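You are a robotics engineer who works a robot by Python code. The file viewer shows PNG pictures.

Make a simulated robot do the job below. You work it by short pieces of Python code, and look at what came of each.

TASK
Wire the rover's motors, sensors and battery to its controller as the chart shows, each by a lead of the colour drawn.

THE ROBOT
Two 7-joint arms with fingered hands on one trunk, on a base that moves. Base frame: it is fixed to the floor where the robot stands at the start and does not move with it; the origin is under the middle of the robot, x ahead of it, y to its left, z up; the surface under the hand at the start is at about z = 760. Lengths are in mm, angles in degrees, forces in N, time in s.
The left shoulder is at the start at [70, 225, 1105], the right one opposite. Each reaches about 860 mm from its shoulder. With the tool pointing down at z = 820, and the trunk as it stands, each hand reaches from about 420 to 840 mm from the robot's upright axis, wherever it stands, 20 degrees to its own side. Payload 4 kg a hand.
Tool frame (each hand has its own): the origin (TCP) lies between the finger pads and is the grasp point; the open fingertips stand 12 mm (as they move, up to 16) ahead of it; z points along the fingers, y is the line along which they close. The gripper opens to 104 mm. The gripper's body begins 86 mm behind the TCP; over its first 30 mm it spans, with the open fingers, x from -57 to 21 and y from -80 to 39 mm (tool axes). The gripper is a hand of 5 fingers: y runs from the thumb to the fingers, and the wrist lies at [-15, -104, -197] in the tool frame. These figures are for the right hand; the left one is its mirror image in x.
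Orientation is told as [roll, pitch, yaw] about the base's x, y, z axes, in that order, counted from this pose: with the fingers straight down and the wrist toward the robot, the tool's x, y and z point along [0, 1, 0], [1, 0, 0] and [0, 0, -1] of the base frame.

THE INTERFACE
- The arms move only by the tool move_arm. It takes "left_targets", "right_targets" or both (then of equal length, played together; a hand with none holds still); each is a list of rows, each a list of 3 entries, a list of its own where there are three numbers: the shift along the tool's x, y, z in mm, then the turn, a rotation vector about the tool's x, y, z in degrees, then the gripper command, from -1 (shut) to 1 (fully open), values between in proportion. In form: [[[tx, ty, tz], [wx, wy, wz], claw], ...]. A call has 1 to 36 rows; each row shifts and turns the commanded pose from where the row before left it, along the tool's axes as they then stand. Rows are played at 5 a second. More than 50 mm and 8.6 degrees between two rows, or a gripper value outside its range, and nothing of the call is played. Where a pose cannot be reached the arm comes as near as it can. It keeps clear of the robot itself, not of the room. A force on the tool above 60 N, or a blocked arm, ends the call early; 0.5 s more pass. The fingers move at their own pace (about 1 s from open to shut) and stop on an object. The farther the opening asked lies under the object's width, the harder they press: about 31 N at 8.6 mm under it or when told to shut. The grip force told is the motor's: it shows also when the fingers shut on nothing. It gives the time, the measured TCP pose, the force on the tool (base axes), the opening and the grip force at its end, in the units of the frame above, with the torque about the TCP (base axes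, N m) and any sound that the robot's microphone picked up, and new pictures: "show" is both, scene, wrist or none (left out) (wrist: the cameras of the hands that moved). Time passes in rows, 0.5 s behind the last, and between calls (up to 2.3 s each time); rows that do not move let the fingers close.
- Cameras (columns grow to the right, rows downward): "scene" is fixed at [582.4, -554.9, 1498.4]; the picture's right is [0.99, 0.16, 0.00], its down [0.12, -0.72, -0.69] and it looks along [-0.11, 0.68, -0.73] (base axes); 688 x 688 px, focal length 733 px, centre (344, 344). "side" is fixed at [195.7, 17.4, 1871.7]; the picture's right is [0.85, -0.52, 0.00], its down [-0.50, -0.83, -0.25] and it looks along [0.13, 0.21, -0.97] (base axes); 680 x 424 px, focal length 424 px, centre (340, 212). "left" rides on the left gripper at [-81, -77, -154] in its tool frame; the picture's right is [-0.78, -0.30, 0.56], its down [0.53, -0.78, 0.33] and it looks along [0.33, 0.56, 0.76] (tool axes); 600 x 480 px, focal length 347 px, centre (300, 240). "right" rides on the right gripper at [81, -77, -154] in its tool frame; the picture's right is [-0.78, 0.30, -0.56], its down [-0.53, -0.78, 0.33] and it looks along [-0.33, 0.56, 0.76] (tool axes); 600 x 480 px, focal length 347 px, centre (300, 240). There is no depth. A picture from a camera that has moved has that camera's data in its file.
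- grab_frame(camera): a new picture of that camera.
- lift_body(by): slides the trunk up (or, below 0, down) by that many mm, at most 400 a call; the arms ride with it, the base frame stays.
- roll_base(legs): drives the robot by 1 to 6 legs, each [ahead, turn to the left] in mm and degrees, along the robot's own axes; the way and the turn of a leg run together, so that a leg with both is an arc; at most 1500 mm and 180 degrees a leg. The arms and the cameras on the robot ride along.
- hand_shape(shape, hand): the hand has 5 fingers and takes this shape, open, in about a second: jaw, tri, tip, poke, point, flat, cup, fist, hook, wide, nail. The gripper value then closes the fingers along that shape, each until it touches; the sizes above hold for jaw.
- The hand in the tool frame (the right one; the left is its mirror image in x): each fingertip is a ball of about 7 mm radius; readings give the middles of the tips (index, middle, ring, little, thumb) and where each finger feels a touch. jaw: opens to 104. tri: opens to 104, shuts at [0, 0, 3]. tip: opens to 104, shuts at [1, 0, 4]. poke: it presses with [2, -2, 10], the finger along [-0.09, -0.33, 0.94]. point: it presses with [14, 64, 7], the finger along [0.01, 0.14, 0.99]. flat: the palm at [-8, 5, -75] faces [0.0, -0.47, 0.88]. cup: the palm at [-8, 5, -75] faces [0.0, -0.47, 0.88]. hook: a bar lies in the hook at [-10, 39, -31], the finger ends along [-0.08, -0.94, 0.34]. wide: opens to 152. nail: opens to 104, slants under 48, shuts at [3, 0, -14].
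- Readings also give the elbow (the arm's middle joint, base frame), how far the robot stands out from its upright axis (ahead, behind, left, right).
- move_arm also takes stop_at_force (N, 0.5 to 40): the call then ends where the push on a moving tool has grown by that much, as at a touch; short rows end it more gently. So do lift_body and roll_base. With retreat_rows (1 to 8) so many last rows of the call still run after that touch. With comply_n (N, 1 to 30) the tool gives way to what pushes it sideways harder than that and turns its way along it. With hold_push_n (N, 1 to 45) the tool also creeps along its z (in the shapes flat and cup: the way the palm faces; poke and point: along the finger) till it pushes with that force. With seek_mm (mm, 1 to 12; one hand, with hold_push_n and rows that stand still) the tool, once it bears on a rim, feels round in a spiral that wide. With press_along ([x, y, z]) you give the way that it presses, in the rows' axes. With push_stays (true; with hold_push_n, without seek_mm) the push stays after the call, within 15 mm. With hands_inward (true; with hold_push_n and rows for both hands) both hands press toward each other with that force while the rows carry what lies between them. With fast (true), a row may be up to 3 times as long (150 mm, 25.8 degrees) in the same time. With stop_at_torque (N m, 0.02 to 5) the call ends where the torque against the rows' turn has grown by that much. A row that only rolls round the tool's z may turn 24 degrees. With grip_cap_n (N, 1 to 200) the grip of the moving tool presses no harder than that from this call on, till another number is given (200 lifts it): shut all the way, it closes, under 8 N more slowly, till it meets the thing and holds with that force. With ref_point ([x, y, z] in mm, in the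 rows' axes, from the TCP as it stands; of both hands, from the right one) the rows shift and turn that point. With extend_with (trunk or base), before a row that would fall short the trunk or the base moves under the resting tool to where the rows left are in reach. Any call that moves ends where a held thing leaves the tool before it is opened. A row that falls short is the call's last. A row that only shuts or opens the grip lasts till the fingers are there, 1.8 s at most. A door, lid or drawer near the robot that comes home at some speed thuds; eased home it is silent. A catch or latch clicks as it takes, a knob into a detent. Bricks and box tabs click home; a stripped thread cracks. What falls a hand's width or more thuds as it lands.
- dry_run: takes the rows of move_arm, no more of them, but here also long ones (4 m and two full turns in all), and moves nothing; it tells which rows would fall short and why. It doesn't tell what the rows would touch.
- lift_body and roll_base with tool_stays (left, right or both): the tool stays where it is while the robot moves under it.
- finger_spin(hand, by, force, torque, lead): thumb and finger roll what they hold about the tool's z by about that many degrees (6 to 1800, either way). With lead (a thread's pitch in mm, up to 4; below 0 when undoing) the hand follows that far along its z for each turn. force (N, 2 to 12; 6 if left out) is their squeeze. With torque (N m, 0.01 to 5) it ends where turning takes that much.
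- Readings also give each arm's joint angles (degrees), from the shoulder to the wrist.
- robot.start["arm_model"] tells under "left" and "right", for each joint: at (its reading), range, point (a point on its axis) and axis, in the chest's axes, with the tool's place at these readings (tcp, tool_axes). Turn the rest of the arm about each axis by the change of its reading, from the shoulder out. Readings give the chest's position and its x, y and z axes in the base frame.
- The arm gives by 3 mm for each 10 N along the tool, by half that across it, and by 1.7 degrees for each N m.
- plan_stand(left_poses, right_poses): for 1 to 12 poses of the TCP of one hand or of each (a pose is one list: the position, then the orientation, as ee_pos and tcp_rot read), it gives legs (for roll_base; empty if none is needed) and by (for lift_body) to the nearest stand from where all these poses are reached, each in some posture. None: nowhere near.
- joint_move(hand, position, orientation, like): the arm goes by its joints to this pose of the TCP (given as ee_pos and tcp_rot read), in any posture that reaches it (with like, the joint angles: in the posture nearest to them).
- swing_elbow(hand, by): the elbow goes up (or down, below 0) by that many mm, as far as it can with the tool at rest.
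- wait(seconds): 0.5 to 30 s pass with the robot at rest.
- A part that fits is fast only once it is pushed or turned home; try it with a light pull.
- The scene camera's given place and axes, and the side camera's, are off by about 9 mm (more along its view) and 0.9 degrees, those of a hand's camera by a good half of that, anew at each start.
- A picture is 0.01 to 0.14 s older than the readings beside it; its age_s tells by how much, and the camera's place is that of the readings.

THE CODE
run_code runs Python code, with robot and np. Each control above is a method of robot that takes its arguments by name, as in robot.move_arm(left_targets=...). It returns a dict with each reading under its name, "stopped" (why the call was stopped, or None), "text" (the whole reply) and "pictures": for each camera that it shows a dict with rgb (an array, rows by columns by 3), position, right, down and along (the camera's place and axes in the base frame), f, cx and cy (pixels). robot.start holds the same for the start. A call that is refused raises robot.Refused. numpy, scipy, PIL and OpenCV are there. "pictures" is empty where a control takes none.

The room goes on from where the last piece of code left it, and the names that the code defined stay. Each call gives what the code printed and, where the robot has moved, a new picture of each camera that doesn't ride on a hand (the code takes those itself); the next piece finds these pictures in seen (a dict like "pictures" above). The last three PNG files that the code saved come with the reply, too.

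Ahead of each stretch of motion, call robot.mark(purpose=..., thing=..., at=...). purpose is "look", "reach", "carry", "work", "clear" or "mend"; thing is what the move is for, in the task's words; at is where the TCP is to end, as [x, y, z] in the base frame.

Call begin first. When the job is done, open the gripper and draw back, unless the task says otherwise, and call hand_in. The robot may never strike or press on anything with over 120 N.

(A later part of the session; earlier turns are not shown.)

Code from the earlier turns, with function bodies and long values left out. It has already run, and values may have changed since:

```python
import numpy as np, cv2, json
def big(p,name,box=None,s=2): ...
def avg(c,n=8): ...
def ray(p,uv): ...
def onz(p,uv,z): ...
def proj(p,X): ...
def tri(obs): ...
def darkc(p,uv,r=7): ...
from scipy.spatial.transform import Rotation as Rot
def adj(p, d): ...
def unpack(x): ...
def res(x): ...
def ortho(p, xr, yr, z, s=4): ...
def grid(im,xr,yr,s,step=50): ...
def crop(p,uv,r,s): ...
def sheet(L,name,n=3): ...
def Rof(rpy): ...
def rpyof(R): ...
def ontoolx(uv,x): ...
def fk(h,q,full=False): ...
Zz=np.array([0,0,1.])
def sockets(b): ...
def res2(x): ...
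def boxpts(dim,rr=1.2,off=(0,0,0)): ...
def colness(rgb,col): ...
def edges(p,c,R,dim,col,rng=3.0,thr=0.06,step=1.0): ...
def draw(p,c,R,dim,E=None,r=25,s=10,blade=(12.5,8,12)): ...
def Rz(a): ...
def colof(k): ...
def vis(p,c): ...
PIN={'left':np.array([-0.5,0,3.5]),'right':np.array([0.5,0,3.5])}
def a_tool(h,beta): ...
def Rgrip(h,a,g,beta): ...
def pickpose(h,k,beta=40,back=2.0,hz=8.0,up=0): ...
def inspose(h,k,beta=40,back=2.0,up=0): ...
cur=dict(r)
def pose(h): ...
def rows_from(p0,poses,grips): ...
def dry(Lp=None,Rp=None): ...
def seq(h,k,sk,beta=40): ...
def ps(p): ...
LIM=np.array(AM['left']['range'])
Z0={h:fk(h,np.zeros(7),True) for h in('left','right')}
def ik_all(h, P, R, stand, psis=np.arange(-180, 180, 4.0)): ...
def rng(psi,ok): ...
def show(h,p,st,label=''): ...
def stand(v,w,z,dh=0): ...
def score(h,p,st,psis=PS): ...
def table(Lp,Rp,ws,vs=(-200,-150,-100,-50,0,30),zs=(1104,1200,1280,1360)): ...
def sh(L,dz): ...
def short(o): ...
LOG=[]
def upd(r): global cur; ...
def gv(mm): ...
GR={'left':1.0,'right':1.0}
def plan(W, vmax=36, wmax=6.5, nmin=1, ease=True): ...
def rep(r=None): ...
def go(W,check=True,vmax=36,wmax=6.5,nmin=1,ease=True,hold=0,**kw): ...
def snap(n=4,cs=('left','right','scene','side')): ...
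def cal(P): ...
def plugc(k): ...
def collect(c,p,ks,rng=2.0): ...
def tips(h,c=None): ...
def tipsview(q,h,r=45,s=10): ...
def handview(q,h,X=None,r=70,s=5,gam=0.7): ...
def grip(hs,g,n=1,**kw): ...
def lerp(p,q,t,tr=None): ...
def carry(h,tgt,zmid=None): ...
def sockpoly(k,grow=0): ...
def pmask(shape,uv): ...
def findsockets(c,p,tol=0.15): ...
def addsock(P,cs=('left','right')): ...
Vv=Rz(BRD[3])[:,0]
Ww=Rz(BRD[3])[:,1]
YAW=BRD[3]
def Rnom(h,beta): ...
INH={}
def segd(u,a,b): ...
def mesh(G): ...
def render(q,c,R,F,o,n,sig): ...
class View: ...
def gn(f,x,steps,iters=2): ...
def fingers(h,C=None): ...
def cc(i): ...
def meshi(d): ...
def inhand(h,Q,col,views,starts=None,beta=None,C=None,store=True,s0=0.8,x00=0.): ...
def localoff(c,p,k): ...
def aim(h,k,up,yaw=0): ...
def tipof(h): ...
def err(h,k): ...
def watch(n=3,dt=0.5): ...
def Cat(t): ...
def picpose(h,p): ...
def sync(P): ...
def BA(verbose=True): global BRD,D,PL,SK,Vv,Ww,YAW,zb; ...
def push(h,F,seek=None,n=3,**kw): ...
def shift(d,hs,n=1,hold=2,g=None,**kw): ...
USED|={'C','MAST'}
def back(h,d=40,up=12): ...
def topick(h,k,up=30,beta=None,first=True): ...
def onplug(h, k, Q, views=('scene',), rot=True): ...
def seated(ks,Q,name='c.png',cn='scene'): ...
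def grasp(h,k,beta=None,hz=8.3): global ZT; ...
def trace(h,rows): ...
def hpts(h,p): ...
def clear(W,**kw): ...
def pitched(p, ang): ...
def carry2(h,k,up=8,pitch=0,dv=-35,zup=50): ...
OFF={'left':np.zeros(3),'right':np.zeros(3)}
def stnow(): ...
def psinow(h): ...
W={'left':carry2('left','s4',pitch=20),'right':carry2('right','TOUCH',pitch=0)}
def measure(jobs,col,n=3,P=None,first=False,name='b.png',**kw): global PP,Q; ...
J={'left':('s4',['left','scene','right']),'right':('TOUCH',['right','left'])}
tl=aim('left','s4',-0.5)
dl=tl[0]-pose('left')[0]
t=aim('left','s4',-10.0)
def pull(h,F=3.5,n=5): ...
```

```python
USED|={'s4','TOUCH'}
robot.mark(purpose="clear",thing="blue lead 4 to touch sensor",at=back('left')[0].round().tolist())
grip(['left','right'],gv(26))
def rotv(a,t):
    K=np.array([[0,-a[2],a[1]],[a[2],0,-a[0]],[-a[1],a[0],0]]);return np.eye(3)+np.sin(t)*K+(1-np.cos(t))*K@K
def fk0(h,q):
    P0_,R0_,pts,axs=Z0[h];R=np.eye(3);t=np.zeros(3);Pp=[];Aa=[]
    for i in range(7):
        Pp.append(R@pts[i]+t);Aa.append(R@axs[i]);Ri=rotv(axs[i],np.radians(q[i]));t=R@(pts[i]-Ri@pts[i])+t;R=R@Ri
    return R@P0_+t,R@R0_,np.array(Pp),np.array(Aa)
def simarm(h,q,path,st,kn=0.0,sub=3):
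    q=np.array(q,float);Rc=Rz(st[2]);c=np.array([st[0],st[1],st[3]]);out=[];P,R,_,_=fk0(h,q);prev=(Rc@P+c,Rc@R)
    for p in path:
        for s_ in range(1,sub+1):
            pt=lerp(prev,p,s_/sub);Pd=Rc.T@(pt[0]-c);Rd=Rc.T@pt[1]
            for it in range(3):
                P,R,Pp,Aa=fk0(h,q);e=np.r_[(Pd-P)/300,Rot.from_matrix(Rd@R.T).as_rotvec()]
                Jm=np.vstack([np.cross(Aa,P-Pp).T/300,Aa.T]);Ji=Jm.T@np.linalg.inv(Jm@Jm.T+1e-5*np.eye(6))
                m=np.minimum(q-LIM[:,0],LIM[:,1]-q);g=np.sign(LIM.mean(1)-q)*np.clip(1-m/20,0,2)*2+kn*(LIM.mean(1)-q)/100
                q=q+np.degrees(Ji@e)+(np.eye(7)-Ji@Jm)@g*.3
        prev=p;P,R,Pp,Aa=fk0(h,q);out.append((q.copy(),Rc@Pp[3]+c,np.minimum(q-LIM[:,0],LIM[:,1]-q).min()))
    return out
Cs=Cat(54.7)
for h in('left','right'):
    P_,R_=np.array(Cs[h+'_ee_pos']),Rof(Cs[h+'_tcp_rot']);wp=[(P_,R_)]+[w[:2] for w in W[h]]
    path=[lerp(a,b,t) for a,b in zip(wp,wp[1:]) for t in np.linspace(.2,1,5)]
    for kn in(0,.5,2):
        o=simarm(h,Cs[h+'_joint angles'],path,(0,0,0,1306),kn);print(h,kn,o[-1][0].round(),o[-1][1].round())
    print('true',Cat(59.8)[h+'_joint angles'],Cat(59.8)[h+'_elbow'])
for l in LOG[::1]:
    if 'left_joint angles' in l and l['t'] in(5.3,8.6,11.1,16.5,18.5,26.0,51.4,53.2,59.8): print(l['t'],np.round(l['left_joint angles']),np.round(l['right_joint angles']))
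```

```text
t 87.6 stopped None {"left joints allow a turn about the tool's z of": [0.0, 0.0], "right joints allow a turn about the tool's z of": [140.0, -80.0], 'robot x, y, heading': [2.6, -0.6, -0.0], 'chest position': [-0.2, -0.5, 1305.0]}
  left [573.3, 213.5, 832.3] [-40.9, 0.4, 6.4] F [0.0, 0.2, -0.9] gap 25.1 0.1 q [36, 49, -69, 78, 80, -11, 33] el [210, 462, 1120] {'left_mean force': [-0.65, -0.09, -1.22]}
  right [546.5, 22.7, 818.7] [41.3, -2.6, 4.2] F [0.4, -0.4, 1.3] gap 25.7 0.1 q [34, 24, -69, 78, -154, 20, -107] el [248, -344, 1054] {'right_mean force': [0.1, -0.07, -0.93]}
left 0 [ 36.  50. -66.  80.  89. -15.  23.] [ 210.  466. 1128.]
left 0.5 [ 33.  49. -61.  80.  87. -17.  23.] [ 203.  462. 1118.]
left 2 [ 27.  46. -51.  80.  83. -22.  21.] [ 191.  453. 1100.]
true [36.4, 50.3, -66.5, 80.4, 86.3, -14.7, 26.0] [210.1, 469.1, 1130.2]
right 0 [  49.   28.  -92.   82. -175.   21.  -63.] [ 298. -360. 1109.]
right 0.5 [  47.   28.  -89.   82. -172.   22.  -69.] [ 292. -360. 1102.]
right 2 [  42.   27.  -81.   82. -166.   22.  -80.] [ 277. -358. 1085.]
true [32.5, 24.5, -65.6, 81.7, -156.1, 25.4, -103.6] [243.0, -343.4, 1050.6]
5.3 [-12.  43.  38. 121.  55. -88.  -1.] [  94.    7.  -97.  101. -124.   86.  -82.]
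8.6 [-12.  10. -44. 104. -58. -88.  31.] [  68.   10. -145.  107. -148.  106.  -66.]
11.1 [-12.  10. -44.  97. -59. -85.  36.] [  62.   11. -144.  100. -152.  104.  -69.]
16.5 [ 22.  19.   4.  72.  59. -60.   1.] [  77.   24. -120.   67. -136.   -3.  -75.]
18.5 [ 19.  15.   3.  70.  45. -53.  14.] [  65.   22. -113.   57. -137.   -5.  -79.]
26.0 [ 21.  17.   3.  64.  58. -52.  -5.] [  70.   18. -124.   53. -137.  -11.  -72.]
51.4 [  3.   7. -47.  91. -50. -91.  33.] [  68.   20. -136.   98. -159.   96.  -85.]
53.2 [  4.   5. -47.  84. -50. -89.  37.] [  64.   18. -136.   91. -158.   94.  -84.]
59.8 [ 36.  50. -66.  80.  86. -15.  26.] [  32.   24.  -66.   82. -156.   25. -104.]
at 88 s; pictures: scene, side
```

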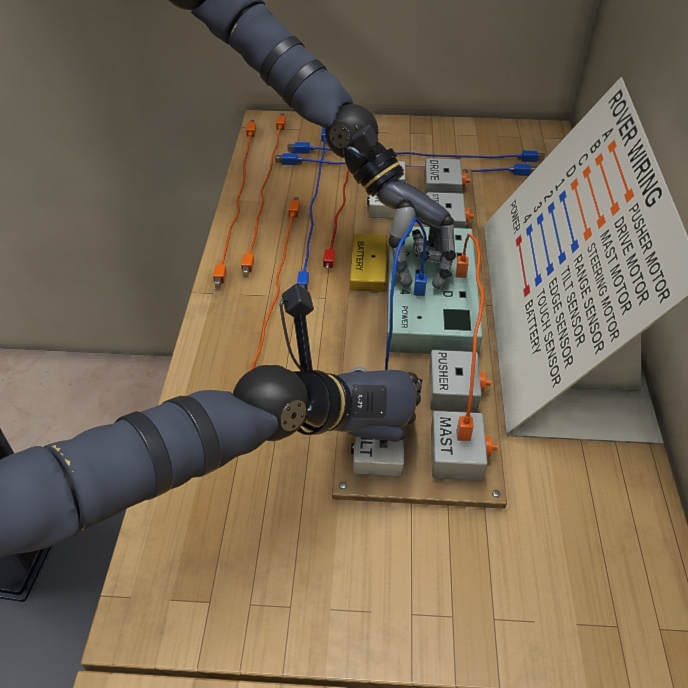

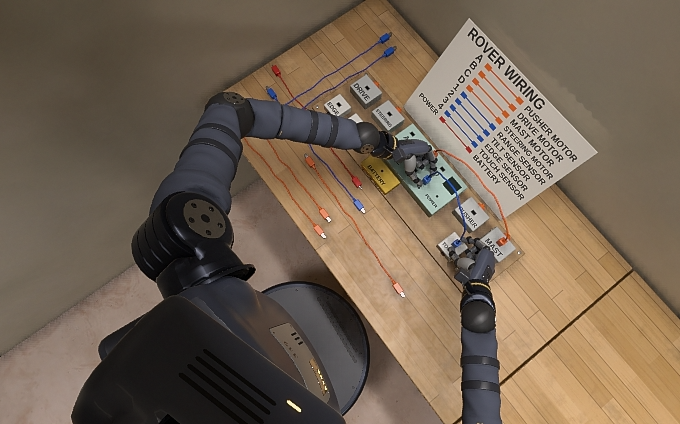

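```python
ZT=761.0
PS2=np.arange(-12,121,6.)
def score(h,p,st,pmax=70):
    k=ik_all(h,*p,st,PS2[PS2<=pmax])
    if k is None: return -99
    b=np.argmin(k['q'][0,:,5]);m=k['m'][:,b].copy()
    m=np.minimum(m,(733-60-k['el']@Ww)/4);m=np.minimum(m,(k['el'][:,2]-860)/4)
    m=np.minimum(m,k['q'][0,0,3]-15)
    m=np.minimum(m,(np.hypot(k['elc'][:,0],k['elc'][:,1])-180)/4)
    return min(m.max(),(np.hypot(*k['wc'][:2])-170)/4)
def tsk(Lp,Rp): return [('left',p) for p in Lp]+[('right',p) for p in Rp]
TK={}
for n in['O3','O2','O1','B2','R']: TK['p'+n]=tsk([pickpose('left',n+'L',40),pickpose('left',n+'L',40,up=50)],[pickpose('right',n+'R',40),pickpose('right',n+'R',40,up=50)])
for a,b in[('B','DRIVE'),('A','PUSHER'),('STEERING','D'),('s3','EDGE'),('s2','TILT'),('s1','RANGE'),('BATTERY','POWER')]: TK[a+'-'+b]=tsk([inspose('left',a,40)],[inspose('right',b,40)])
print(list(TK))
res_=[]
for w in(240,280,320,360):
  for v in(-80,-40,0,40):
    for dh in(-10,0,10,20):
      for z in(1250,1300,1350):
        st=stand(v,w,z,dh);res_.append(((v,w,dh,z),[int(min(score(h,p,st) for h,p in t)) for t in TK.values()]))
res_.sort(key=lambda r_:-np.sort(r_[1])[:3].mean())
for r_ in res_[:14]:print(r_)
for w in(240,280,320,360):
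    print(w,[max((r_[1][i],r_[0]) for r_ in res_ if r_[0][1]==w) for i in range(len(TK))])
```

```text
['pO3', 'pO2', 'pO1', 'pB2', 'pR', 'B-DRIVE', 'A-PUSHER', 'STEERING-D', 's3-EDGE', 's2-TILT', 's1-RANGE', 'BATTERY-POWER']
((-40, 360, 0, 1250), [8, 11, 12, 15, 15, 20, 9, 23, 23, 17, 22, 22])
((-40, 320, 0, 1250), [11, 6, 9, 15, 11, 18, 23, 26, 28, 27, 26, 22])
((0, 320, 0, 1300), [12, 9, 3, 15, 13, 20, 27, 26, 28, 27, 27, 26])
((0, 280, 10, 1300), [16, 4, 7, 12, 11, 17, 23, 27, 23, 27, 27, 27])
((0, 360, 0, 1300), [9, 11, 2, 15, 15, 22, 15, 21, 24, 16, 23, 22])
((0, 320, 10, 1300), [12, 8, 3, 15, 13, 8, 18, 22, 16, 23, 22, 24])
((0, 360, 0, 1250), [7, 10, 2, 15, 12, 24, 23, 22, 24, 23, 21, 19])
((0, 360, 10, 1250), [7, 10, 2, 14, 11, 10, 18, 18, 14, 19, 18, 19])
((-40, 280, 10, 1250), [15, 3, 5, 12, 11, 8, 16, 26, 21, 26, 26, 26])
((0, 280, 0, 1300), [16, 3, 6, 13, 7, 11, 31, 30, 23, 31, 30, 30])
((0, 320, -10, 1250), [9, 5, 3, 14, 9, 8, 24, 22, 20, 22, 21, 18])
((0, 320, 0, 1250), [9, 4, 3, 14, 10, 26, 27, 25, 28, 25, 22, 20])
((-40, 280, 0, 1250), [15, 3, 5, 12, 8, 7, 30, 31, 22, 30, 28, 23])
((40, 280, 10, 1350), [16, 5, -1, 12, 11, 19, 25, 26, 24, 28, 28, 29])
240 [(26, (-80, 240, 0, 1350)), (11, (-80, 240, 10, 1350)), (10, (-80, 240, 20, 1350)), (19, (-80, 240, 20, 1350)), (14, (-80, 240, 20, 1300)), (31, (40, 240, 10, 1250)), (36, (0, 240, 0, 1300)), (34, (40, 240, 0, 1350)), (31, (40, 240, 10, 1250)), (36, (40, 240, 0, 1350)), (32, (0, 240, 10, 1300)), (35, (-40, 240, 0, 1350))]
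280 [(23, (-80, 280, 0, 1350)), (12, (-80, 280, 10, 1350)), (13, (-80, 280, 0, 1350)), (21, (-80, 280, 20, 1350)), (17, (-40, 280, 20, 1350)), (27, (40, 280, 10, 1250)), (32, (40, 280, -10, 1300)), (31, (-40, 280, 0, 1250)), (27, (40, 280, 10, 1300)), (31, (40, 280, 0, 1300)), (31, (40, 280, 0, 1300)), (31, (0, 280, 0, 1350))]
320 [(20, (-80, 320, -10, 1350)), (15, (-80, 320, 0, 1350)), (16, (-80, 320, 0, 1350)), (23, (-80, 320, 10, 1350)), (20, (-80, 320, 20, 1300)), (27, (40, 320, 0, 1250)), (28, (40, 320, -10, 1300)), (27, (40, 320, 0, 1350)), (28, (0, 320, 0, 1300)), (28, (40, 320, -10, 1300)), (29, (0, 320, -10, 1300)), (28, (-40, 320, 0, 1350))]
360 [(18, (-80, 360, -10, 1350)), (15, (-40, 360, 10, 1350)), (16, (-80, 360, 0, 1300)), (19, (-80, 360, 0, 1350)), (18, (-80, 360, 10, 1350)), (24, (40, 360, 0, 1300)), (23, (40, 360, 0, 1250)), (24, (40, 360, -10, 1300)), (26, (40, 360, -10, 1300)), (23, (40, 360, 0, 1300)), (27, (-80, 360, -10, 1250)), (24, (-40, 360, -10, 1300))]
at 88 s; pictures: none, as the robot has not moved
```

```python
ST2=stand(-25,320,1285)
def relpose(p,sa,sb):
    Ra,Rb=Rz(sa[2]),Rz(sb[2]);ca=np.array([sa[0],sa[1],sa[3]]);cb=np.array([sb[0],sb[1],sb[3]])
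    return Rb@Ra.T@(p[0]-ca)+cb,Rb@Ra.T@p[1]
def ikq(h,p,st,psi):
    k=ik_all(h,*p,st,np.array([float(psi)]));return k['q'][0,np.argmin(k['q'][0,:,5])],k['el'][0]
TR={'left':(np.array([350,270,930.]),Rof([25,0,0])),'right':(np.array([350,-130,930.]),Rof([-25,0,0]))}
st=stnow()
for h in('left','right'):
    b=back(h,45,20);o=simarm(h,cur[h+'_joint angles'],[b],st);q0=o[-1][0];q1,el=ikq(h,TR[h],st,15);print(h,q0.round(),q1.round(),el.round())
    for t in np.linspace(0,1,7):
        P,R,Pp,_=fk0(h,q0+t*(q1-q0));P=P+[0,0,st[3]];x=hpts(h,(P,R));print('   ',P.round(),rpyof(R).round(),'cam',x['cam'].round(),'el',(Pp[3]+[0,0,st[3]]).round())
    path=[b]+[lerp(b,TR[h],t) for t in np.linspace(.1,1,10)];o=simarm(h,cur[h+'_joint angles'],path,st);print(' rows:',o[-1][0].round(),o[-1][1].round(),min(x[2] for x in o))
```

```text
left [ 38.  57. -67.  86.  82. -15.  34.] [-20.  16. -14. 139. -22. -86.   9.] [-20. 313. 999.]
    [570. 243. 886.] [-41.   0.   6.] cam [ 485.  277. 1064.] el [ 197.  491. 1156.]
    [504. 156. 860.] [-33.  -0. -12.] cam [ 426.  189. 1041.] el [ 186.  467. 1113.]
    [458. 108. 853.] [-23.  -3. -24.] cam [ 369.  130. 1031.] el [ 163.  441. 1073.]
    [435.  95. 861.] [-11.  -5. -28.] cam [ 325.   96. 1029.] el [ 128.  412. 1039.]
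    [424. 120. 879.] [  1.  -5. -26.] cam [ 299.   84. 1031.] el [  84.  380. 1014.]
    [404. 183. 903.] [ 13.  -4. -16.] cam [ 284.   94. 1036.] el [  34.  348. 1000.]
    [350. 270. 930.] [25.  0. -0.] cam [ 268.  126. 1041.] el [-19. 313. 999.]
 rows: [ 26.  59. -72. 139.  -1. -99.  65.] [ 157.  497. 1140.] 4.555360210502556
right [  38.   32.  -69.   88. -149.   25. -107.] [   3.   16.  -52.  130.  -34. -109.   31.] [  97. -299.  984.]
    [547.  -7. 872.] [41. -3.  4.] cam [ 461.  -57. 1046.] el [ 252. -385. 1080.]
    [ 500.   84. 1003.] [93. 17.  4.] cam [ 457.  -85. 1100.] el [ 233. -372. 1057.]
    [ 499.   62. 1124.] [152.  31.  27.] cam [ 455. -128. 1078.] el [ 210. -358. 1037.]
    [ 520.  -26. 1157.] [-148.   20.   51.] cam [ 422. -125. 1013.] el [ 185. -343. 1019.]
    [ 517. -107. 1097.] [-102.   -3.   50.] cam [361. -74. 976.] el [ 158. -329. 1004.]
    [ 459. -140.  999.] [-58. -14.  27.] cam [303. -15. 995.] el [ 128. -314.  992.]
    [ 350. -130.  930.] [-25.  -0.  -0.] cam [ 268.   15. 1041.] el [  97. -299.  984.]
 rows: [  45.   29.  -92.  130. -174.  120. -102.] [ 282. -368. 1095.] -10.270123715226305
at 88 s; pictures: none, as the robot has not moved
```

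```python
def dense(p0,wp,n=5):
    wp=[p0]+[w[:2] for w in wp];return [lerp(a,b,t) for a,b in zip(wp,wp[1:]) for t in np.linspace(1/n,1,n)]
TR={'left':(np.array([370,290,900.]),Rof([30,0,0])),'right':(np.array([370,-130,900.]),Rof([-30,0,0]))}
h='left';b=back(h,45,20)
for pt in(0,10,20,30):
    m=lerp(b,TR[h],.3,.2);m=pitched(m,pt);m2=pitched(lerp(b,TR[h],.65,.6),pt*.7)
    o=simarm(h,cur[h+'_joint angles'],dense(pose(h),[b,m,m2,TR[h]]),st);print(pt,o[-1][0].round(),o[-1][1].round(),round(min(x[2] for x in o)))
h='right';b=back(h,45,20);q0=simarm(h,cur[h+'_joint angles'],[b],st)[-1][0]
for P_,rpy in[((520,-60,900),(42,0,0)),((520,-60,900),(42,-12,0)),((500,-60,910),(40,10,0)),((500,-80,910),(30,0,0))]:
  for psi in(15,30):
    p=(np.array(P_,float),Rof(rpy));q1,el=ikq(h,p,st,psi);tr=[fk0(h,q0+t*(q1-q0)) for t in np.linspace(0,1,7)]
    o=simarm(h,q1,dense(p,[TR[h]],10),st)
    print(P_,rpy,psi,q1.round(),[(x[0]+[0,0,st[3]]).round().astype(int).tolist() for x in tr],'then',o[-1][0].round(),round(min(x[2] for x in o)))
```

```text
0 [ 24.  57. -70. 131.  -5. -96.  61.] [ 154.  490. 1128.] 13
10 [ 10.  53. -55. 131.  -9. -95.  52.] [ 118.  477. 1098.] 13
20 [ -3.  45. -39. 131. -15. -92.  40.] [  73.  447. 1061.] 13
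30 [-12.  33. -25. 131. -21. -88.  25.] [  26.  396. 1026.] 13
(520, -60, 900) (42, 0, 0) 15 [  5.  11. -14. 101.  37. -55.  25.] [[547, -7, 872], [554, 52, 990], [607, 9, 1079], [654, -82, 1070], [651, -136, 984], [595, -117, 906], [520, -60, 900]] then [   0.   12.  -49.  121.  -39. -103.   27.] 12
(520, -60, 900) (42, 0, 0) 30 [  9.  21. -25. 101.  39. -48.  37.] [[547, -7, 872], [550, 43, 973], [598, 6, 1050], [642, -72, 1044], [641, -121, 973], [591, -109, 907], [520, -60, 900]] then [   9.   18.  -58.  121.  -31. -109.   37.] 6
(520, -60, 900) (42, -12, 0) 15 [  0.  11. -14. 102.  40. -42.  16.] [[547, -7, 872], [544, 54, 975], [588, 23, 1056], [633, -55, 1052], [633, -108, 979], [585, -101, 908], [520, -60, 900]] then [ -8.   3. -41. 121. -47. -94.  18.] 20
(520, -60, 900) (42, -12, 0) 30 [  4.  22. -25. 102.  36. -34.  31.] [[547, -7, 872], [540, 43, 958], [577, 18, 1027], [617, -46, 1026], [619, -93, 969], [579, -92, 910], [520, -60, 900]] then [   1.   12.  -49.  121.  -39. -103.   28.] 12
(500, -60, 910) (40, 10, 0) 15 [  8.  11. -14. 104.  35. -69.  34.] [[547, -7, 872], [557, 54, 1005], [614, 0, 1103], [660, -101, 1090], [652, -154, 996], [588, -127, 913], [500, -60, 910]] then [   6.   16.  -55.  121.  -34. -107.   34.] 8
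(500, -60, 910) (40, 10, 0) 30 [ 12.  22. -25. 104.  39. -62.  44.] [[547, -7, 872], [554, 44, 989], [607, -3, 1075], [652, -91, 1065], [646, -140, 985], [586, -119, 913], [500, -60, 910]] then [  15.   21.  -64.  121.  -25. -113.   43.] 2
(500, -80, 910) (30, 0, 0) 15 [  4.  11. -15. 110.  24. -66.  29.] [[547, -7, 872], [548, 58, 1002], [595, 13, 1103], [640, -83, 1103], [639, -146, 1020], [584, -136, 934], [500, -80, 910]] then [   1.   12.  -49.  121.  -39. -103.   27.] 12
(500, -80, 910) (30, 0, 0) 30 [  9.  23. -26. 110.  27. -60.  42.] [[547, -7, 872], [546, 47, 987], [590, 7, 1077], [633, -77, 1079], [633, -133, 1009], [582, -128, 934], [500, -80, 910]] then [  10.   18.  -58.  121.  -30. -110.   37.] 5
at 88 s; pictures: none, as the robot has not moved
```

```python
bl=back('left',45,20);br=back('right',45,20)
WL=[bl,pitched(lerp(bl,TR['left'],.3,.2),30),pitched(lerp(bl,TR['left'],.65,.6),21),TR['left']]
Sr=(np.array([450,-190,900.]),Rof([30,0,0]))
WR=[br,lerp(br,Sr,.3),lerp(br,Sr,.65),Sr]
o=simarm('right',cur['right_joint angles'],dense(pose('right'),WR),st);q0=o[-1][0];print(q0.round(),min(x[2] for x in o))
q1,el=ikq('right',TR['right'],st,15);print(q1.round())
for t in np.linspace(0,1,7):
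    P,R,Pp,_=fk0('right',q0+t*(q1-q0));P=P+[0,0,st[3]];x=hpts('right',(P,R));print('   ',P.round(),rpyof(R).round(),'cam',x['cam'].round())
W={'left':WL,'right':WR};clear(W,vmax=32)
robot.mark(purpose="clear",thing="blue lead 4 to touch sensor",at=TR['left'][0].round().tolist())
go(W,vmax=32)
PP=snap(4);Q=cal(PP);seated(['C','MAST','s4','TOUCH'],Q);big(PP['scene'],'a.png',(340,180,540,480),4.5)
```

```text
[  23.   64.  -58.  116. -150.   31. -106.] 11.441573895864053
[   4.   14.  -52.  121.  -36. -105.   31.]
    [ 450. -190.  900.] [30.  0.  0.] cam [ 368. -198. 1082.]
    [435. -58. 998.] [81. 20. -2.] cam [ 389. -203. 1128.]
    [ 455.  -36. 1110.] [141.  36.  20.] cam [ 409. -231. 1100.]
    [ 494.  -94. 1148.] [-155.   27.   49.] cam [ 397. -215. 1022.]
    [ 509. -156. 1089.] [-108.    2.   51.] cam [ 355. -141.  963.]
    [ 467. -170.  983.] [-64. -12.  28.] cam [311. -47. 962.]
    [ 370. -130.  900.] [-30.  -0.  -0.] cam [288.  24. 998.]
19 rows; cam-cam 294 wr-wr 485 cam-wr 387 pin-pin [206, 237, 256, 269, 281, 292, 304, 318, 335, 353, 372, 391, 408, 424, 440, 456, 471, 482, 487]
   left pin v,w,z [(591, 166, 848), (589, 189, 885), (571, 197, 886), (544, 204, 887), (518, 213, 889), (487, 223, 891), (459, 234, 893), (432, 243, 895), (408, 251, 896), (396, 256, 897)] cam zmin 998 wall gap 357
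   right pin v,w,z [(546, -34, 834), (543, -62, 872), (533, -81, 875), (517, -99, 877), (501, -122, 881), (483, -149, 885), (467, -174, 889), (452, -197, 892), (438, -219, 896), (430, -230, 897)] cam zmin 1010 wall gap 786
t 91.9 stopped None {"left joints allow a turn about the tool's z of": [270.0, -100.0], "right joints allow a turn about the tool's z of": [360.0, -20.0], 'robot x, y, heading': [2.6, -0.6, -0.0], 'chest position': [-0.6, -0.6, 1304.9]}
  left [369.7, 287.5, 902.0] [30.3, -0.2, 0.1] F [-0.6, 0.0, 0.1] gap 25.1 0.1 q [-12, 32, -26, 132, -22, -88, 26] el [25, 392, 1024] {}
  right [449.9, -190.0, 901.9] [29.9, -0.3, 0.1] F [0.4, 0.0, 0.6] gap 26.4 0.1 q [27, 65, -64, 116, -152, 30, -102] el [148, -517, 1174] {}
C gap under body -0.4, v -0.4
MAST gap under body 0.3, v 0.1
s4 gap under body -0.0, v 0.2
TOUCH gap under body 0.1, v -0.1
at 92 s; pictures: scene, side, c.png, a.png
```

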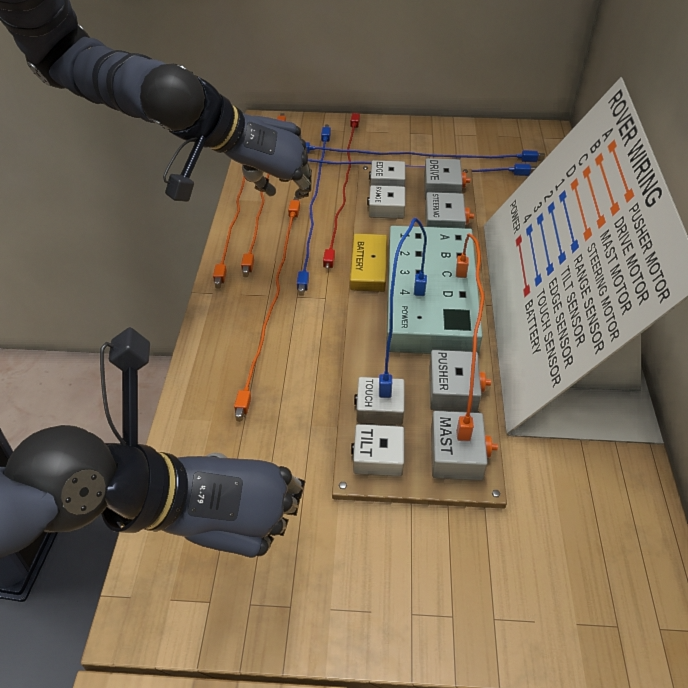

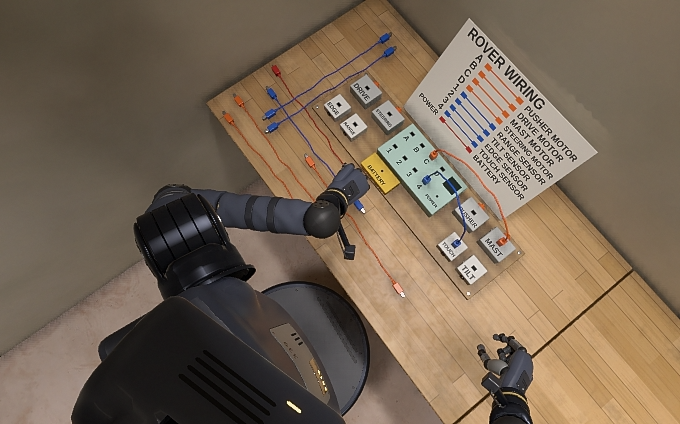

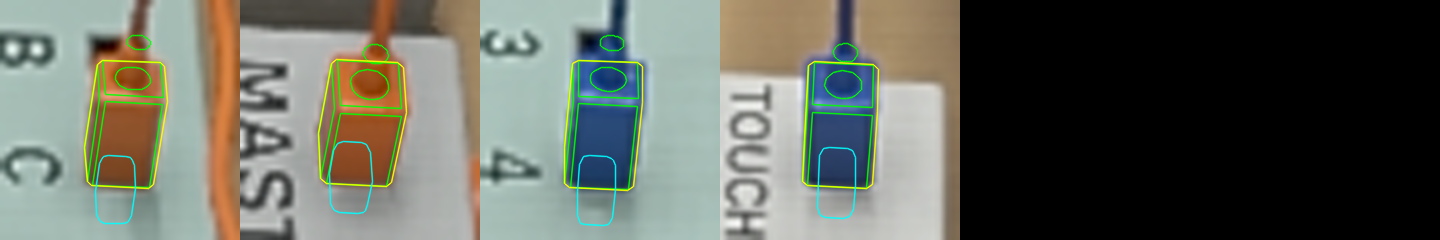

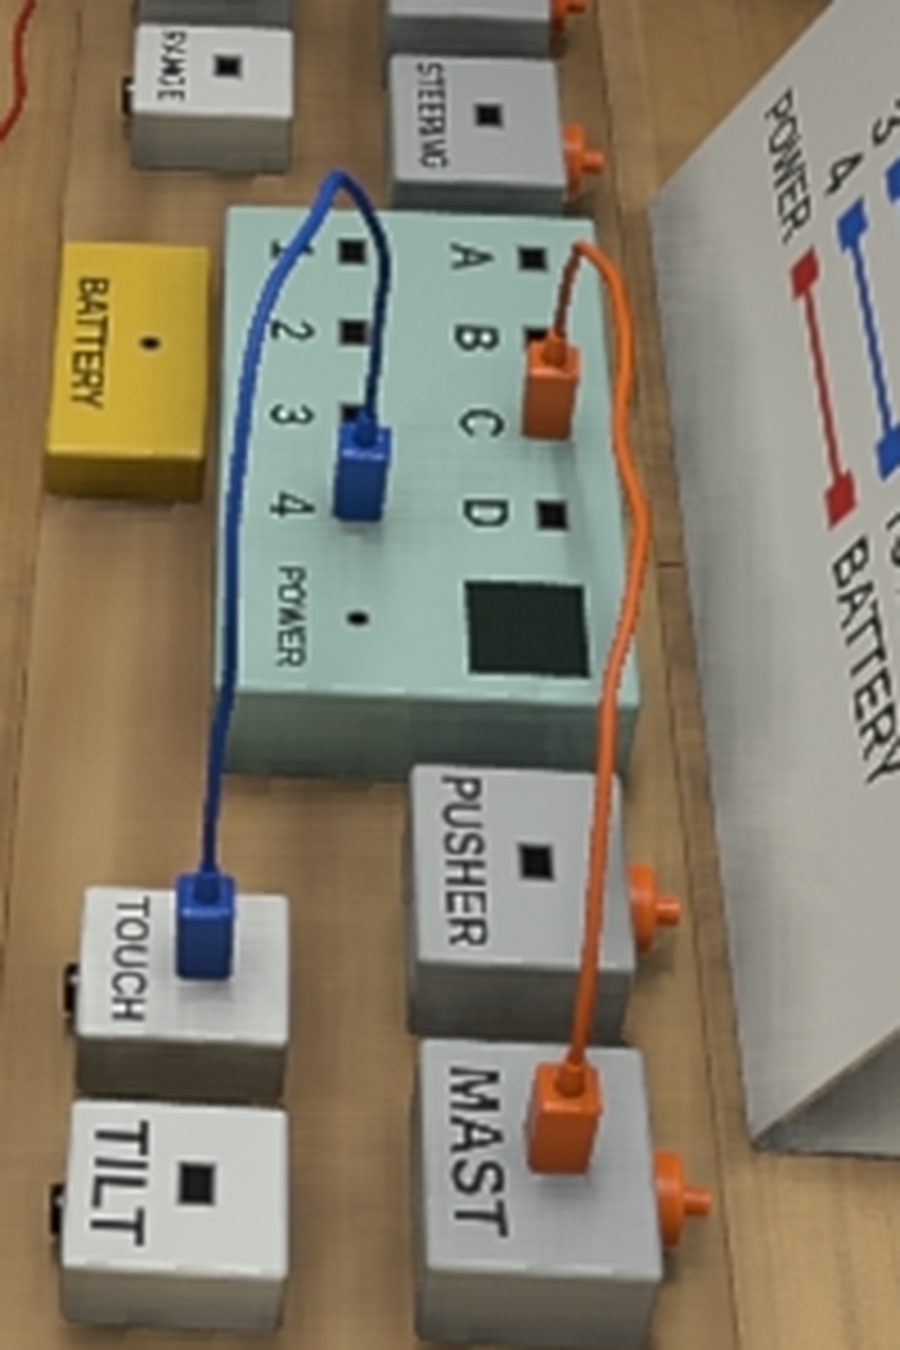

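```python
robot.mark(purpose="reach",thing="orange lead for B to drive motor",at=TR['right'][0].round().tolist())
r=upd(robot.joint_move(hand='right',position=TR['right'][0].tolist(),orientation=rpyof(TR['right'][1]).tolist(),like=q1.tolist()));rep()
for psi in(0,10,20,30): print(psi,[a.round() for a in ikq('left',pose('left'),stnow(),psi)])
r=upd(robot.swing_elbow(hand='left',by=-32));rep();print(cur['stands out'])
```

```text
t 96.0 stopped None {'robot x, y, heading': [2.6, -0.6, -0.0], 'chest position': [-0.4, -0.5, 1305.4]}
  left [369.9, 287.5, 901.7] [30.3, -0.2, 0.1] F [0.1, -0.3, -0.2] gap 25.1 0.0 q [-12, 32, -26, 132, -22, -88, 26] el [26, 396, 1024] {}
  right [369.6, -129.0, 900.2] [-29.8, 0.0, -0.1] F [0.0, 0.3, 0.5] gap 26.4 0.1 q [2, 13, -50, 121, -38, -104, 29] el [95, -284, 982] {}
0 [array([-21.,   2.,  -6., 131., -30., -74.,  -4.]), array([-31., 237., 991.])]
10 [array([-20.,  11., -11., 131., -28., -78.,   4.]), array([-21., 285., 993.])]
20 [array([-17.,  20., -17., 131., -26., -83.,  12.]), array([  -6.,  331., 1002.])]
30 [array([-14.,  28., -23., 131., -23., -86.,  21.]), array([  15.,  374., 1015.])]
t 97.2 stopped None {'robot x, y, heading': [2.6, -0.6, -0.0], 'chest position': [-0.3, -0.3, 1304.7]}
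  left [369.9, 287.9, 901.6] [30.2, -0.1, 0.2] F [0.3, -0.3, 0.5] gap 25.1 0.1 q [-19, 15, -14, 132, -27, -80, 8] el [-16, 306, 994] {}
  right [370.0, -129.0, 900.3] [-29.9, 0.0, 0.0] F [-0.7, -0.3, -0.3] gap 26.4 0.0 q [2, 13, -50, 121, -38, -104, 29] el [95, -284, 982] {}
[416.0, 270.0, 371.0, 357.0]
at 97 s; pictures: scene, side
```

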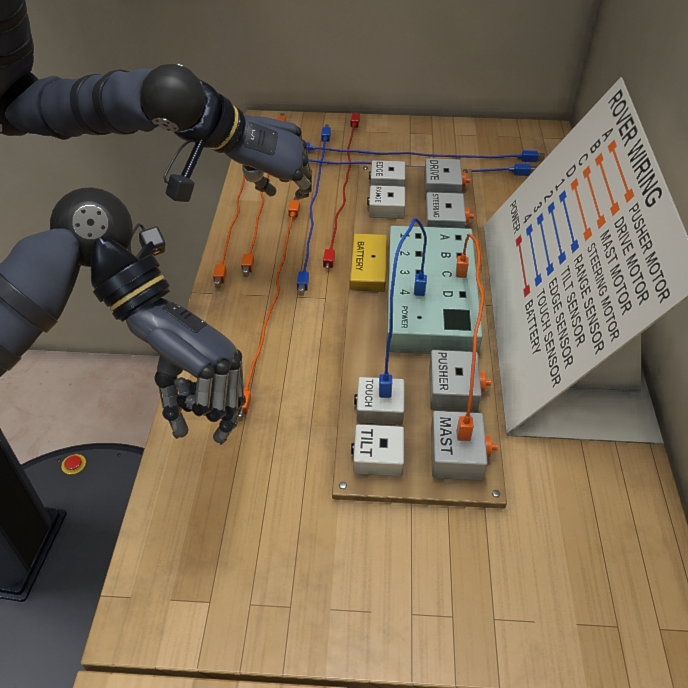

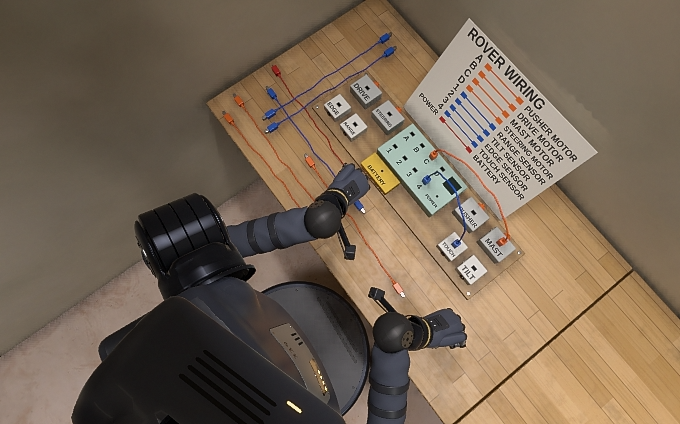

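```python
ST2=stand(-20,310,1305);x0_,y0_,_=cur['robot x, y, heading']
a=(ST2[0]-x0_)*np.pi/2;b=-(ST2[1]-y0_+a*2/np.pi)
legs=[[round(a),-90],[round(b),0],[0,round(90+YAW,1)]];print(legs,ST2)
robot.mark(purpose="reach",thing="orange lead for B to drive motor",at=relpose(pose('left'),stnow(),ST2)[0].round().tolist())
r=upd(robot.roll_base(legs=legs));rep();print(np.array(stnow()[:2])@Vv[:2],np.array(stnow()[:2])@Ww[:2])
```

```text
[[-81, -90], [-256, 0], [0, np.float64(95.3)]] (np.float64(-48.79507346607318), np.float64(306.78826705961325), np.float64(5.345883530284684), 1305)
t 106.8 stopped None {'robot x, y, heading': [-54.7, 311.8, 6.4], 'chest position': [-54.3, 310.1, 1305.7]}
  left [280.2, 637.7, 900.9] [30.2, -0.1, 6.6] F [0.7, -0.5, -0.5] gap 25.1 0.1 q [-19, 15, -14, 132, -27, -80, 8] el [-102, 614, 998] {}
  right [330.4, 222.8, 900.1] [-30.0, -0.1, 6.5] F [-0.7, -0.6, 0.1] gap 26.4 0.1 q [2, 13, -50, 121, -38, -104, 29] el [73, 38, 978] {}
-25.172434965132272 313.8102109841651
at 107 s; pictures: scene, side
```

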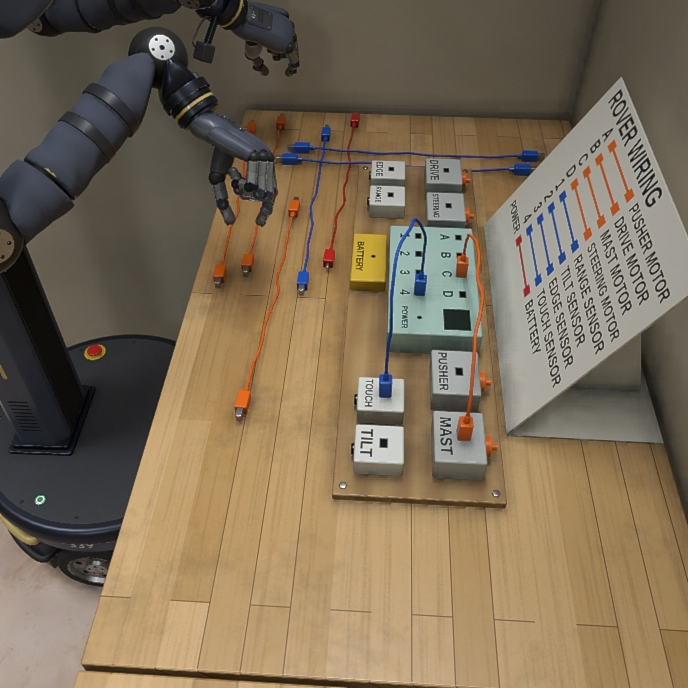

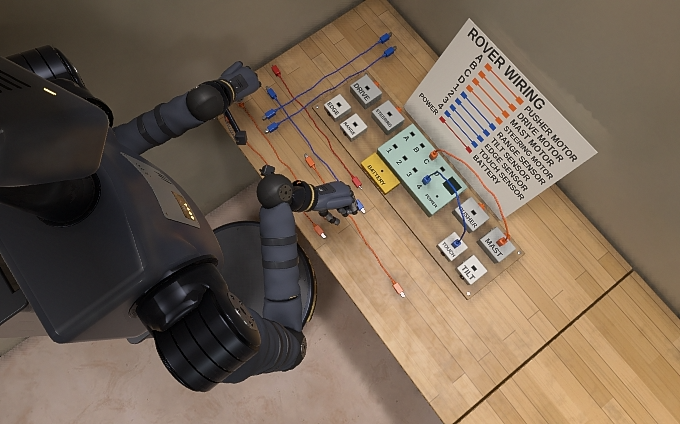

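```python
def simarm(h,q,path,st,kn=0.0,sub=2):
    q=np.array(q,float);Rc=Rz(st[2]);c=np.array([st[0],st[1],st[3]]);out=[];P,R,_,_=fk0(h,q);prev=(Rc@P+c,Rc@R)
    for p in path:
        for s_ in range(1,sub+1):
            pt=lerp(prev,p,s_/sub);Pd=Rc.T@(pt[0]-c);Rd=Rc.T@pt[1]
            for it in range(4):
                P,R,Pp,Aa=fk0(h,q);e=np.r_[(Pd-P)/300,Rot.from_matrix(Rd@R.T).as_rotvec()]
                Jm=np.vstack([np.cross(Aa,P-Pp).T/300,Aa.T]);Ji=Jm.T@np.linalg.inv(Jm@Jm.T+1e-5*np.eye(6))
                m=np.minimum(q-LIM[:,0],LIM[:,1]-q);g=np.sign(LIM.mean(1)-q)*np.clip(9-m,0,4)
                q=q+np.degrees(Ji@e)+(np.eye(7)-Ji@Jm)@g*(1.5 if it<3 else 0)
        prev=p;P,R,Pp,Aa=fk0(h,q);out.append((q.copy(),Rc@Pp[3]+c,np.minimum(q-LIM[:,0],LIM[:,1]-q).min()))
    return out
def clear(W,**kw):
    rows=plan(W,**kw);n=len(next(iter(rows.values())));T={h:(trace(h,rows[h]) if h in rows else [pose(h)]*n) for h in('left','right')}
    A=[hpts('left',p) for p in T['left']];B=[hpts('right',p) for p in T['right']]
    d=lambda a,b:[round(np.linalg.norm(x[a]-y[b])) for x,y in zip(A,B)]
    pp=d('pin','pin');cc_=min(d('cam','cam'));ok=cc_>=46
    print(n,'rows; cam-cam',cc_,'wr-wr',min(d('wr','wr')),'cam-other',min(d('cam','wr')+d('wr','cam')+d('cam','kn')+d('kn','cam')),'pin-pin',pp[::max(1,n//8)],pp[-1])
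    for h,X in(('left',A),('right',B)):
        if h not in rows: continue
        o=simarm(h,cur[h+'_joint angles'],T[h],stnow());eg=733-max(x[1]@Ww for x in o)-60
        wg=733-max(max(x['wr']@Ww+50,x['cam']@Ww+25,x['heel']@Ww+20,x['lit']@Ww+10) for x in X)
        print('  ',h,'cam zmin',round(min(x['cam'][2] for x in X)),'wall gap hand',round(wg),'elbow',round(eg),'margin',round(min(x[2] for x in o)),'q end',o[-1][0].round().astype(int).tolist(),'el',vw(o[-1][1]))
        ok=ok and eg>8 and wg>8
    o=robot.dry_run(**{h+'_targets':v for h,v in rows.items()});ok=ok and 'every row is in reach' in o['text']
    if 'every row is in reach' not in o['text']:print('   ',short(o))
    return ok
def vw(X): return [round(X@Vv),round(X@Ww),round(X[2])]
def VW(v,w,z): return v*Vv+w*Ww+z*Zz
def safego(W,vmax=30,wmax=6.5,**kw):
    if not clear(W,vmax=vmax,wmax=wmax): raise RuntimeError('not clear')
    return go(W,check=False,vmax=vmax,wmax=wmax,**kw)
BT={'left':44,'right':44};ZT=761
W={'left':[pickpose('left','O1L',44,up=28)+(gv(24),)],'right':[pickpose('right','O1R',44,up=28)+(gv(24),)]}
robot.mark(purpose="reach",thing="orange lead for B to drive motor",at=W['left'][-1][0].round().tolist())
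safego(W,hold=1)
PP=snap(3);sync(PP);Q=cal(PP)
sheet(onplug('left','O1L',Q,())+onplug('right','O1R',Q,()),'b.png',2)
```

```text
6 rows; cam-cam 59 wr-wr 147 cam-other 142 pin-pin [420, 418, 416, 414, 412, 412] 412
   left cam zmin 852 wall gap hand 85 elbow 52 margin 14 q end [-29, 15, -19, 113, -54, -67, 26] el [-102, 615, 1017]
   right cam zmin 852 wall gap hand 310 elbow 600 margin 12 q end [-1, 6, -64, 95, -54, -102, 40] el [50, 73, 975]
t 108.5 stopped None {"left joints allow a turn about the tool's z of": [270.0, -80.0], "right joints allow a turn about the tool's z of": [40.0, -200.0], 'robot x, y, heading': [-54.7, 311.8, 6.3], 'chest position': [-54.2, 309.9, 1306.1]}
  left [217.1, 656.8, 800.0] [45.7, -0.1, 7.1] F [-0.4, 0.1, 0.3] gap 23.8 0.0 q [-30, 14, -19, 114, -54, -66, 25] el [-163, 601, 1017] {}
  right [266.7, 254.8, 797.5] [-46.1, -0.2, 8.0] F [0.6, 0.1, 0.9] gap 24.5 0.1 q [-2, 6, -64, 94, -54, -102, 41] el [39, 81, 977] {}
O1L was [217.2 662.   97.3] now [216.4 661.3  98.1] hand offset [-0.5 -0.4 -1.1]
O1R was [270.  249.6 -81.7] now [268.6 249.4 -83.6] hand offset [-0.9 -0.1  0.1]
at 109 s; pictures: scene, side, b.png
```

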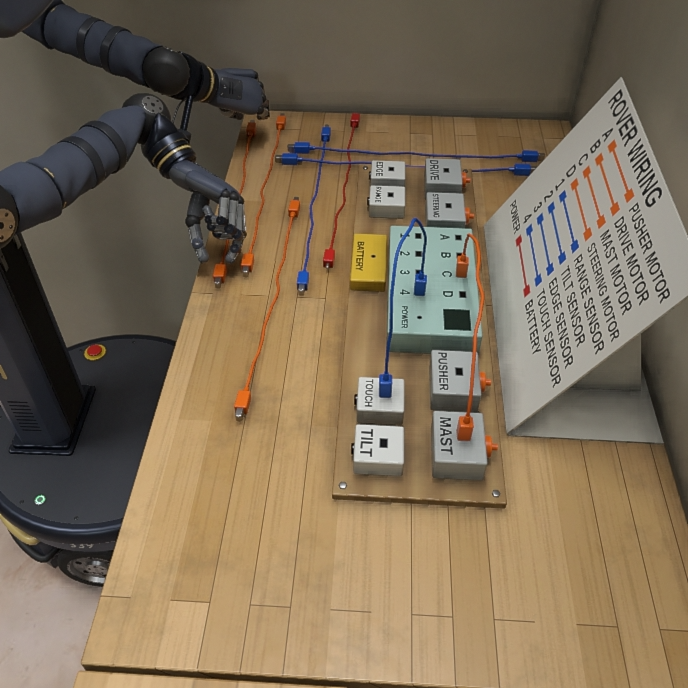

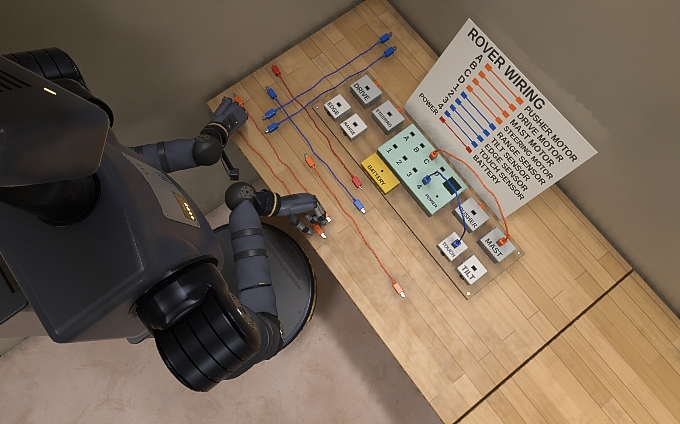

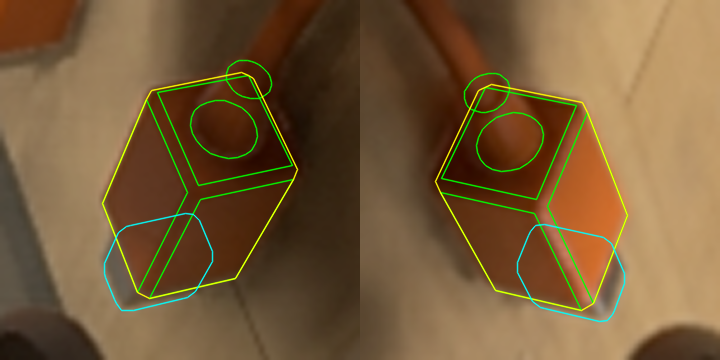

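```python
def pickup(kl,kr,col,hz=7.4):
    W={'left':[grasp('left',kl,BT['left'],hz)],'right':[grasp('right',kr,BT['right'],hz)]}
    go(W,vmax=9,stop_at_force=5)
    grip(['left','right'],-1.0,grip_cap_n=13)
    global PP,Q
    PP=snap(2,('left','right'));sync(PP);Q=cal(PP)
    sheet(inhand('left',Q,col,['left'],beta=BT['left'])+inhand('right',Q,col,['right'],beta=BT['right']),'b.png',2)
def measure(jobs,col,n=3,P=None,first=False,name='b.png',**kw):
    global Q,PP
    PP=P or snap(n);sync(PP);Q=cal(PP);L=[]
    for h in('left','right'):
        k=jobs[h][0] if h in jobs else next(iter(jobs.values()))[0]
        if h in jobs or any(h in v[1] for v in jobs.values()):
            d=localoff(h,PP[h],k);Q[h]['position']=Q[h]['position']-d;cur[h+'_ee_pos']=(np.array(cur[h+'_ee_pos'])-d).tolist()
        OFF[h]=np.zeros(3)
    for h,(k,views) in jobs.items():
        L+=inhand(h,Q,col,views,[np.zeros(6) if first else INH[h][2]],beta=BT[h],**kw);err(h,k)
    sheet(L,name,3)
pickup('O1L','O1R','o')
def at(h,v,w,z,frac=1.0,pitch=0,yaw=0):
    # pinch at (v,w,z); frac: share of the turn from the present pose to blade-down
    t=aim(h,'A',0,yaw);R=lerp(pose(h),t,frac)[1];R=pitched((0,R),pitch)[1];return VW(v,w,z)-R@PIN[h],R
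def pinvw(h): return vw(pose(h)[0]+pose(h)[1]@PIN[h])
pl,pr=pinvw('left'),pinvw('right')
for pt in(0,-8):
  W={'left':[at('left',pl[0]+12,pl[1]-12,812,.1),at('left',440,490,885,.6,pt),at('left',590,270,885,1,pt),aim('left','B',8)],
   'right':[at('right',pr[0]+10,pr[1]+3,812,.1),at('right',390,185,880,.6),at('right',460,150,890,1),at('right',470,150,890,1)]}
  clear(W,vmax=28,wmax=6)
```

```text
t 110.2 stopped None {"left joints allow a turn about the tool's z of": [270.0, -80.0], "right joints allow a turn about the tool's z of": [30.0, -190.0], 'robot x, y, heading': [-54.7, 311.8, 6.3], 'chest position': [-54.2, 309.6, 1306.0]}
  left [217.0, 657.2, 773.8] [46.3, -0.1, 8.1] F [0.6, -0.2, -0.9] gap 23.8 0.1 q [-28, 14, -20, 107, -57, -65, 30] el [-153, 598, 1010] {}
  right [268.6, 252.4, 772.2] [-46.1, 0.3, 7.0] F [-0.8, -0.4, 0.0] gap 24.3 0.1 q [-2, 5, -63, 88, -53, -100, 44] el [43, 83, 976] {}
t 111.5 stopped None {"left joints allow a turn about the tool's z of": [270.0, -80.0], "right joints allow a turn about the tool's z of": [30.0, -190.0], 'robot x, y, heading': [-54.7, 311.8, 6.3], 'chest position': [-54.2, 309.8, 1306.0]}
  left [216.9, 657.4, 773.8] [46.2, -0.1, 8.1] F [-0.6, 0.6, 0.0] gap 11.3 13.1 q [-28, 14, -20, 107, -57, -65, 30] el [-153, 598, 1010] {'left_mean force': [0.15, -0.03, 0.06], 'left_touch': [[-1.6, 7.4, 3.9], None, None, None, [0.0, -9.4, 2.4]]}
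  right [268.6, 252.7, 772.5] [-46.1, 0.3, 7.0] F [-0.4, 0.2, 0.1] gap 10.5 12.5 q [-2, 5, -63, 89, -53, -100, 44] el [43, 83, 976] {'right_mean force': [-0.1, 0.06, 0.0], 'right_touch': [[1.3, 5.7, 3.9], None, None, None, [0.0, -10.0, 3.3]]}
left ['left'] cost 0.221 [0.0, 0.4, 0.9, 2.4, 0.2, -2.5, -0.7] sd [0.6, 0.4, 0.3, 2.4, 1.2, 2.0, 0.4] tip [211.4, 686.5, 769.3]
right ['right'] cost 0.358 [-0.4, 1.2, -1.4, -0.5, 1.8, -5.7, 0.6] sd [0.6, 0.3, 0.2, 1.6, 0.9, 1.7, 0.4] tip [265.4, 221.9, 769.2]
23 rows; cam-cam 58 wr-wr 153 cam-other 141 pin-pin [408, 389, 368, 346, 321, 292, 256, 220, 191, 178, 189, 204] 204
   left cam zmin 848 wall gap hand 86 elbow 50 margin 10 q end [35, -13, -10, 42, 36, -31, 6] el [243, 465, 1056]
   right cam zmin 849 wall gap hand 311 elbow 600 margin 15 q end [1, 44, -25, 104, 58, -28, 30] el [75, -132, 1062]
23 rows; cam-cam 58 wr-wr 153 cam-other 141 pin-pin [408, 389, 368, 346, 321, 292, 256, 220, 191, 178, 189, 204] 204
   left cam zmin 848 wall gap hand 86 elbow 52 margin 9 q end [35, -14, -6, 42, 35, -32, 4] el [242, 460, 1056]
   right cam zmin 849 wall gap hand 311 elbow 600 margin 15 q end [1, 44, -25, 104, 58, -28, 30] el [75, -132, 1062]
at 112 s; pictures: scene, side, b.png
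```

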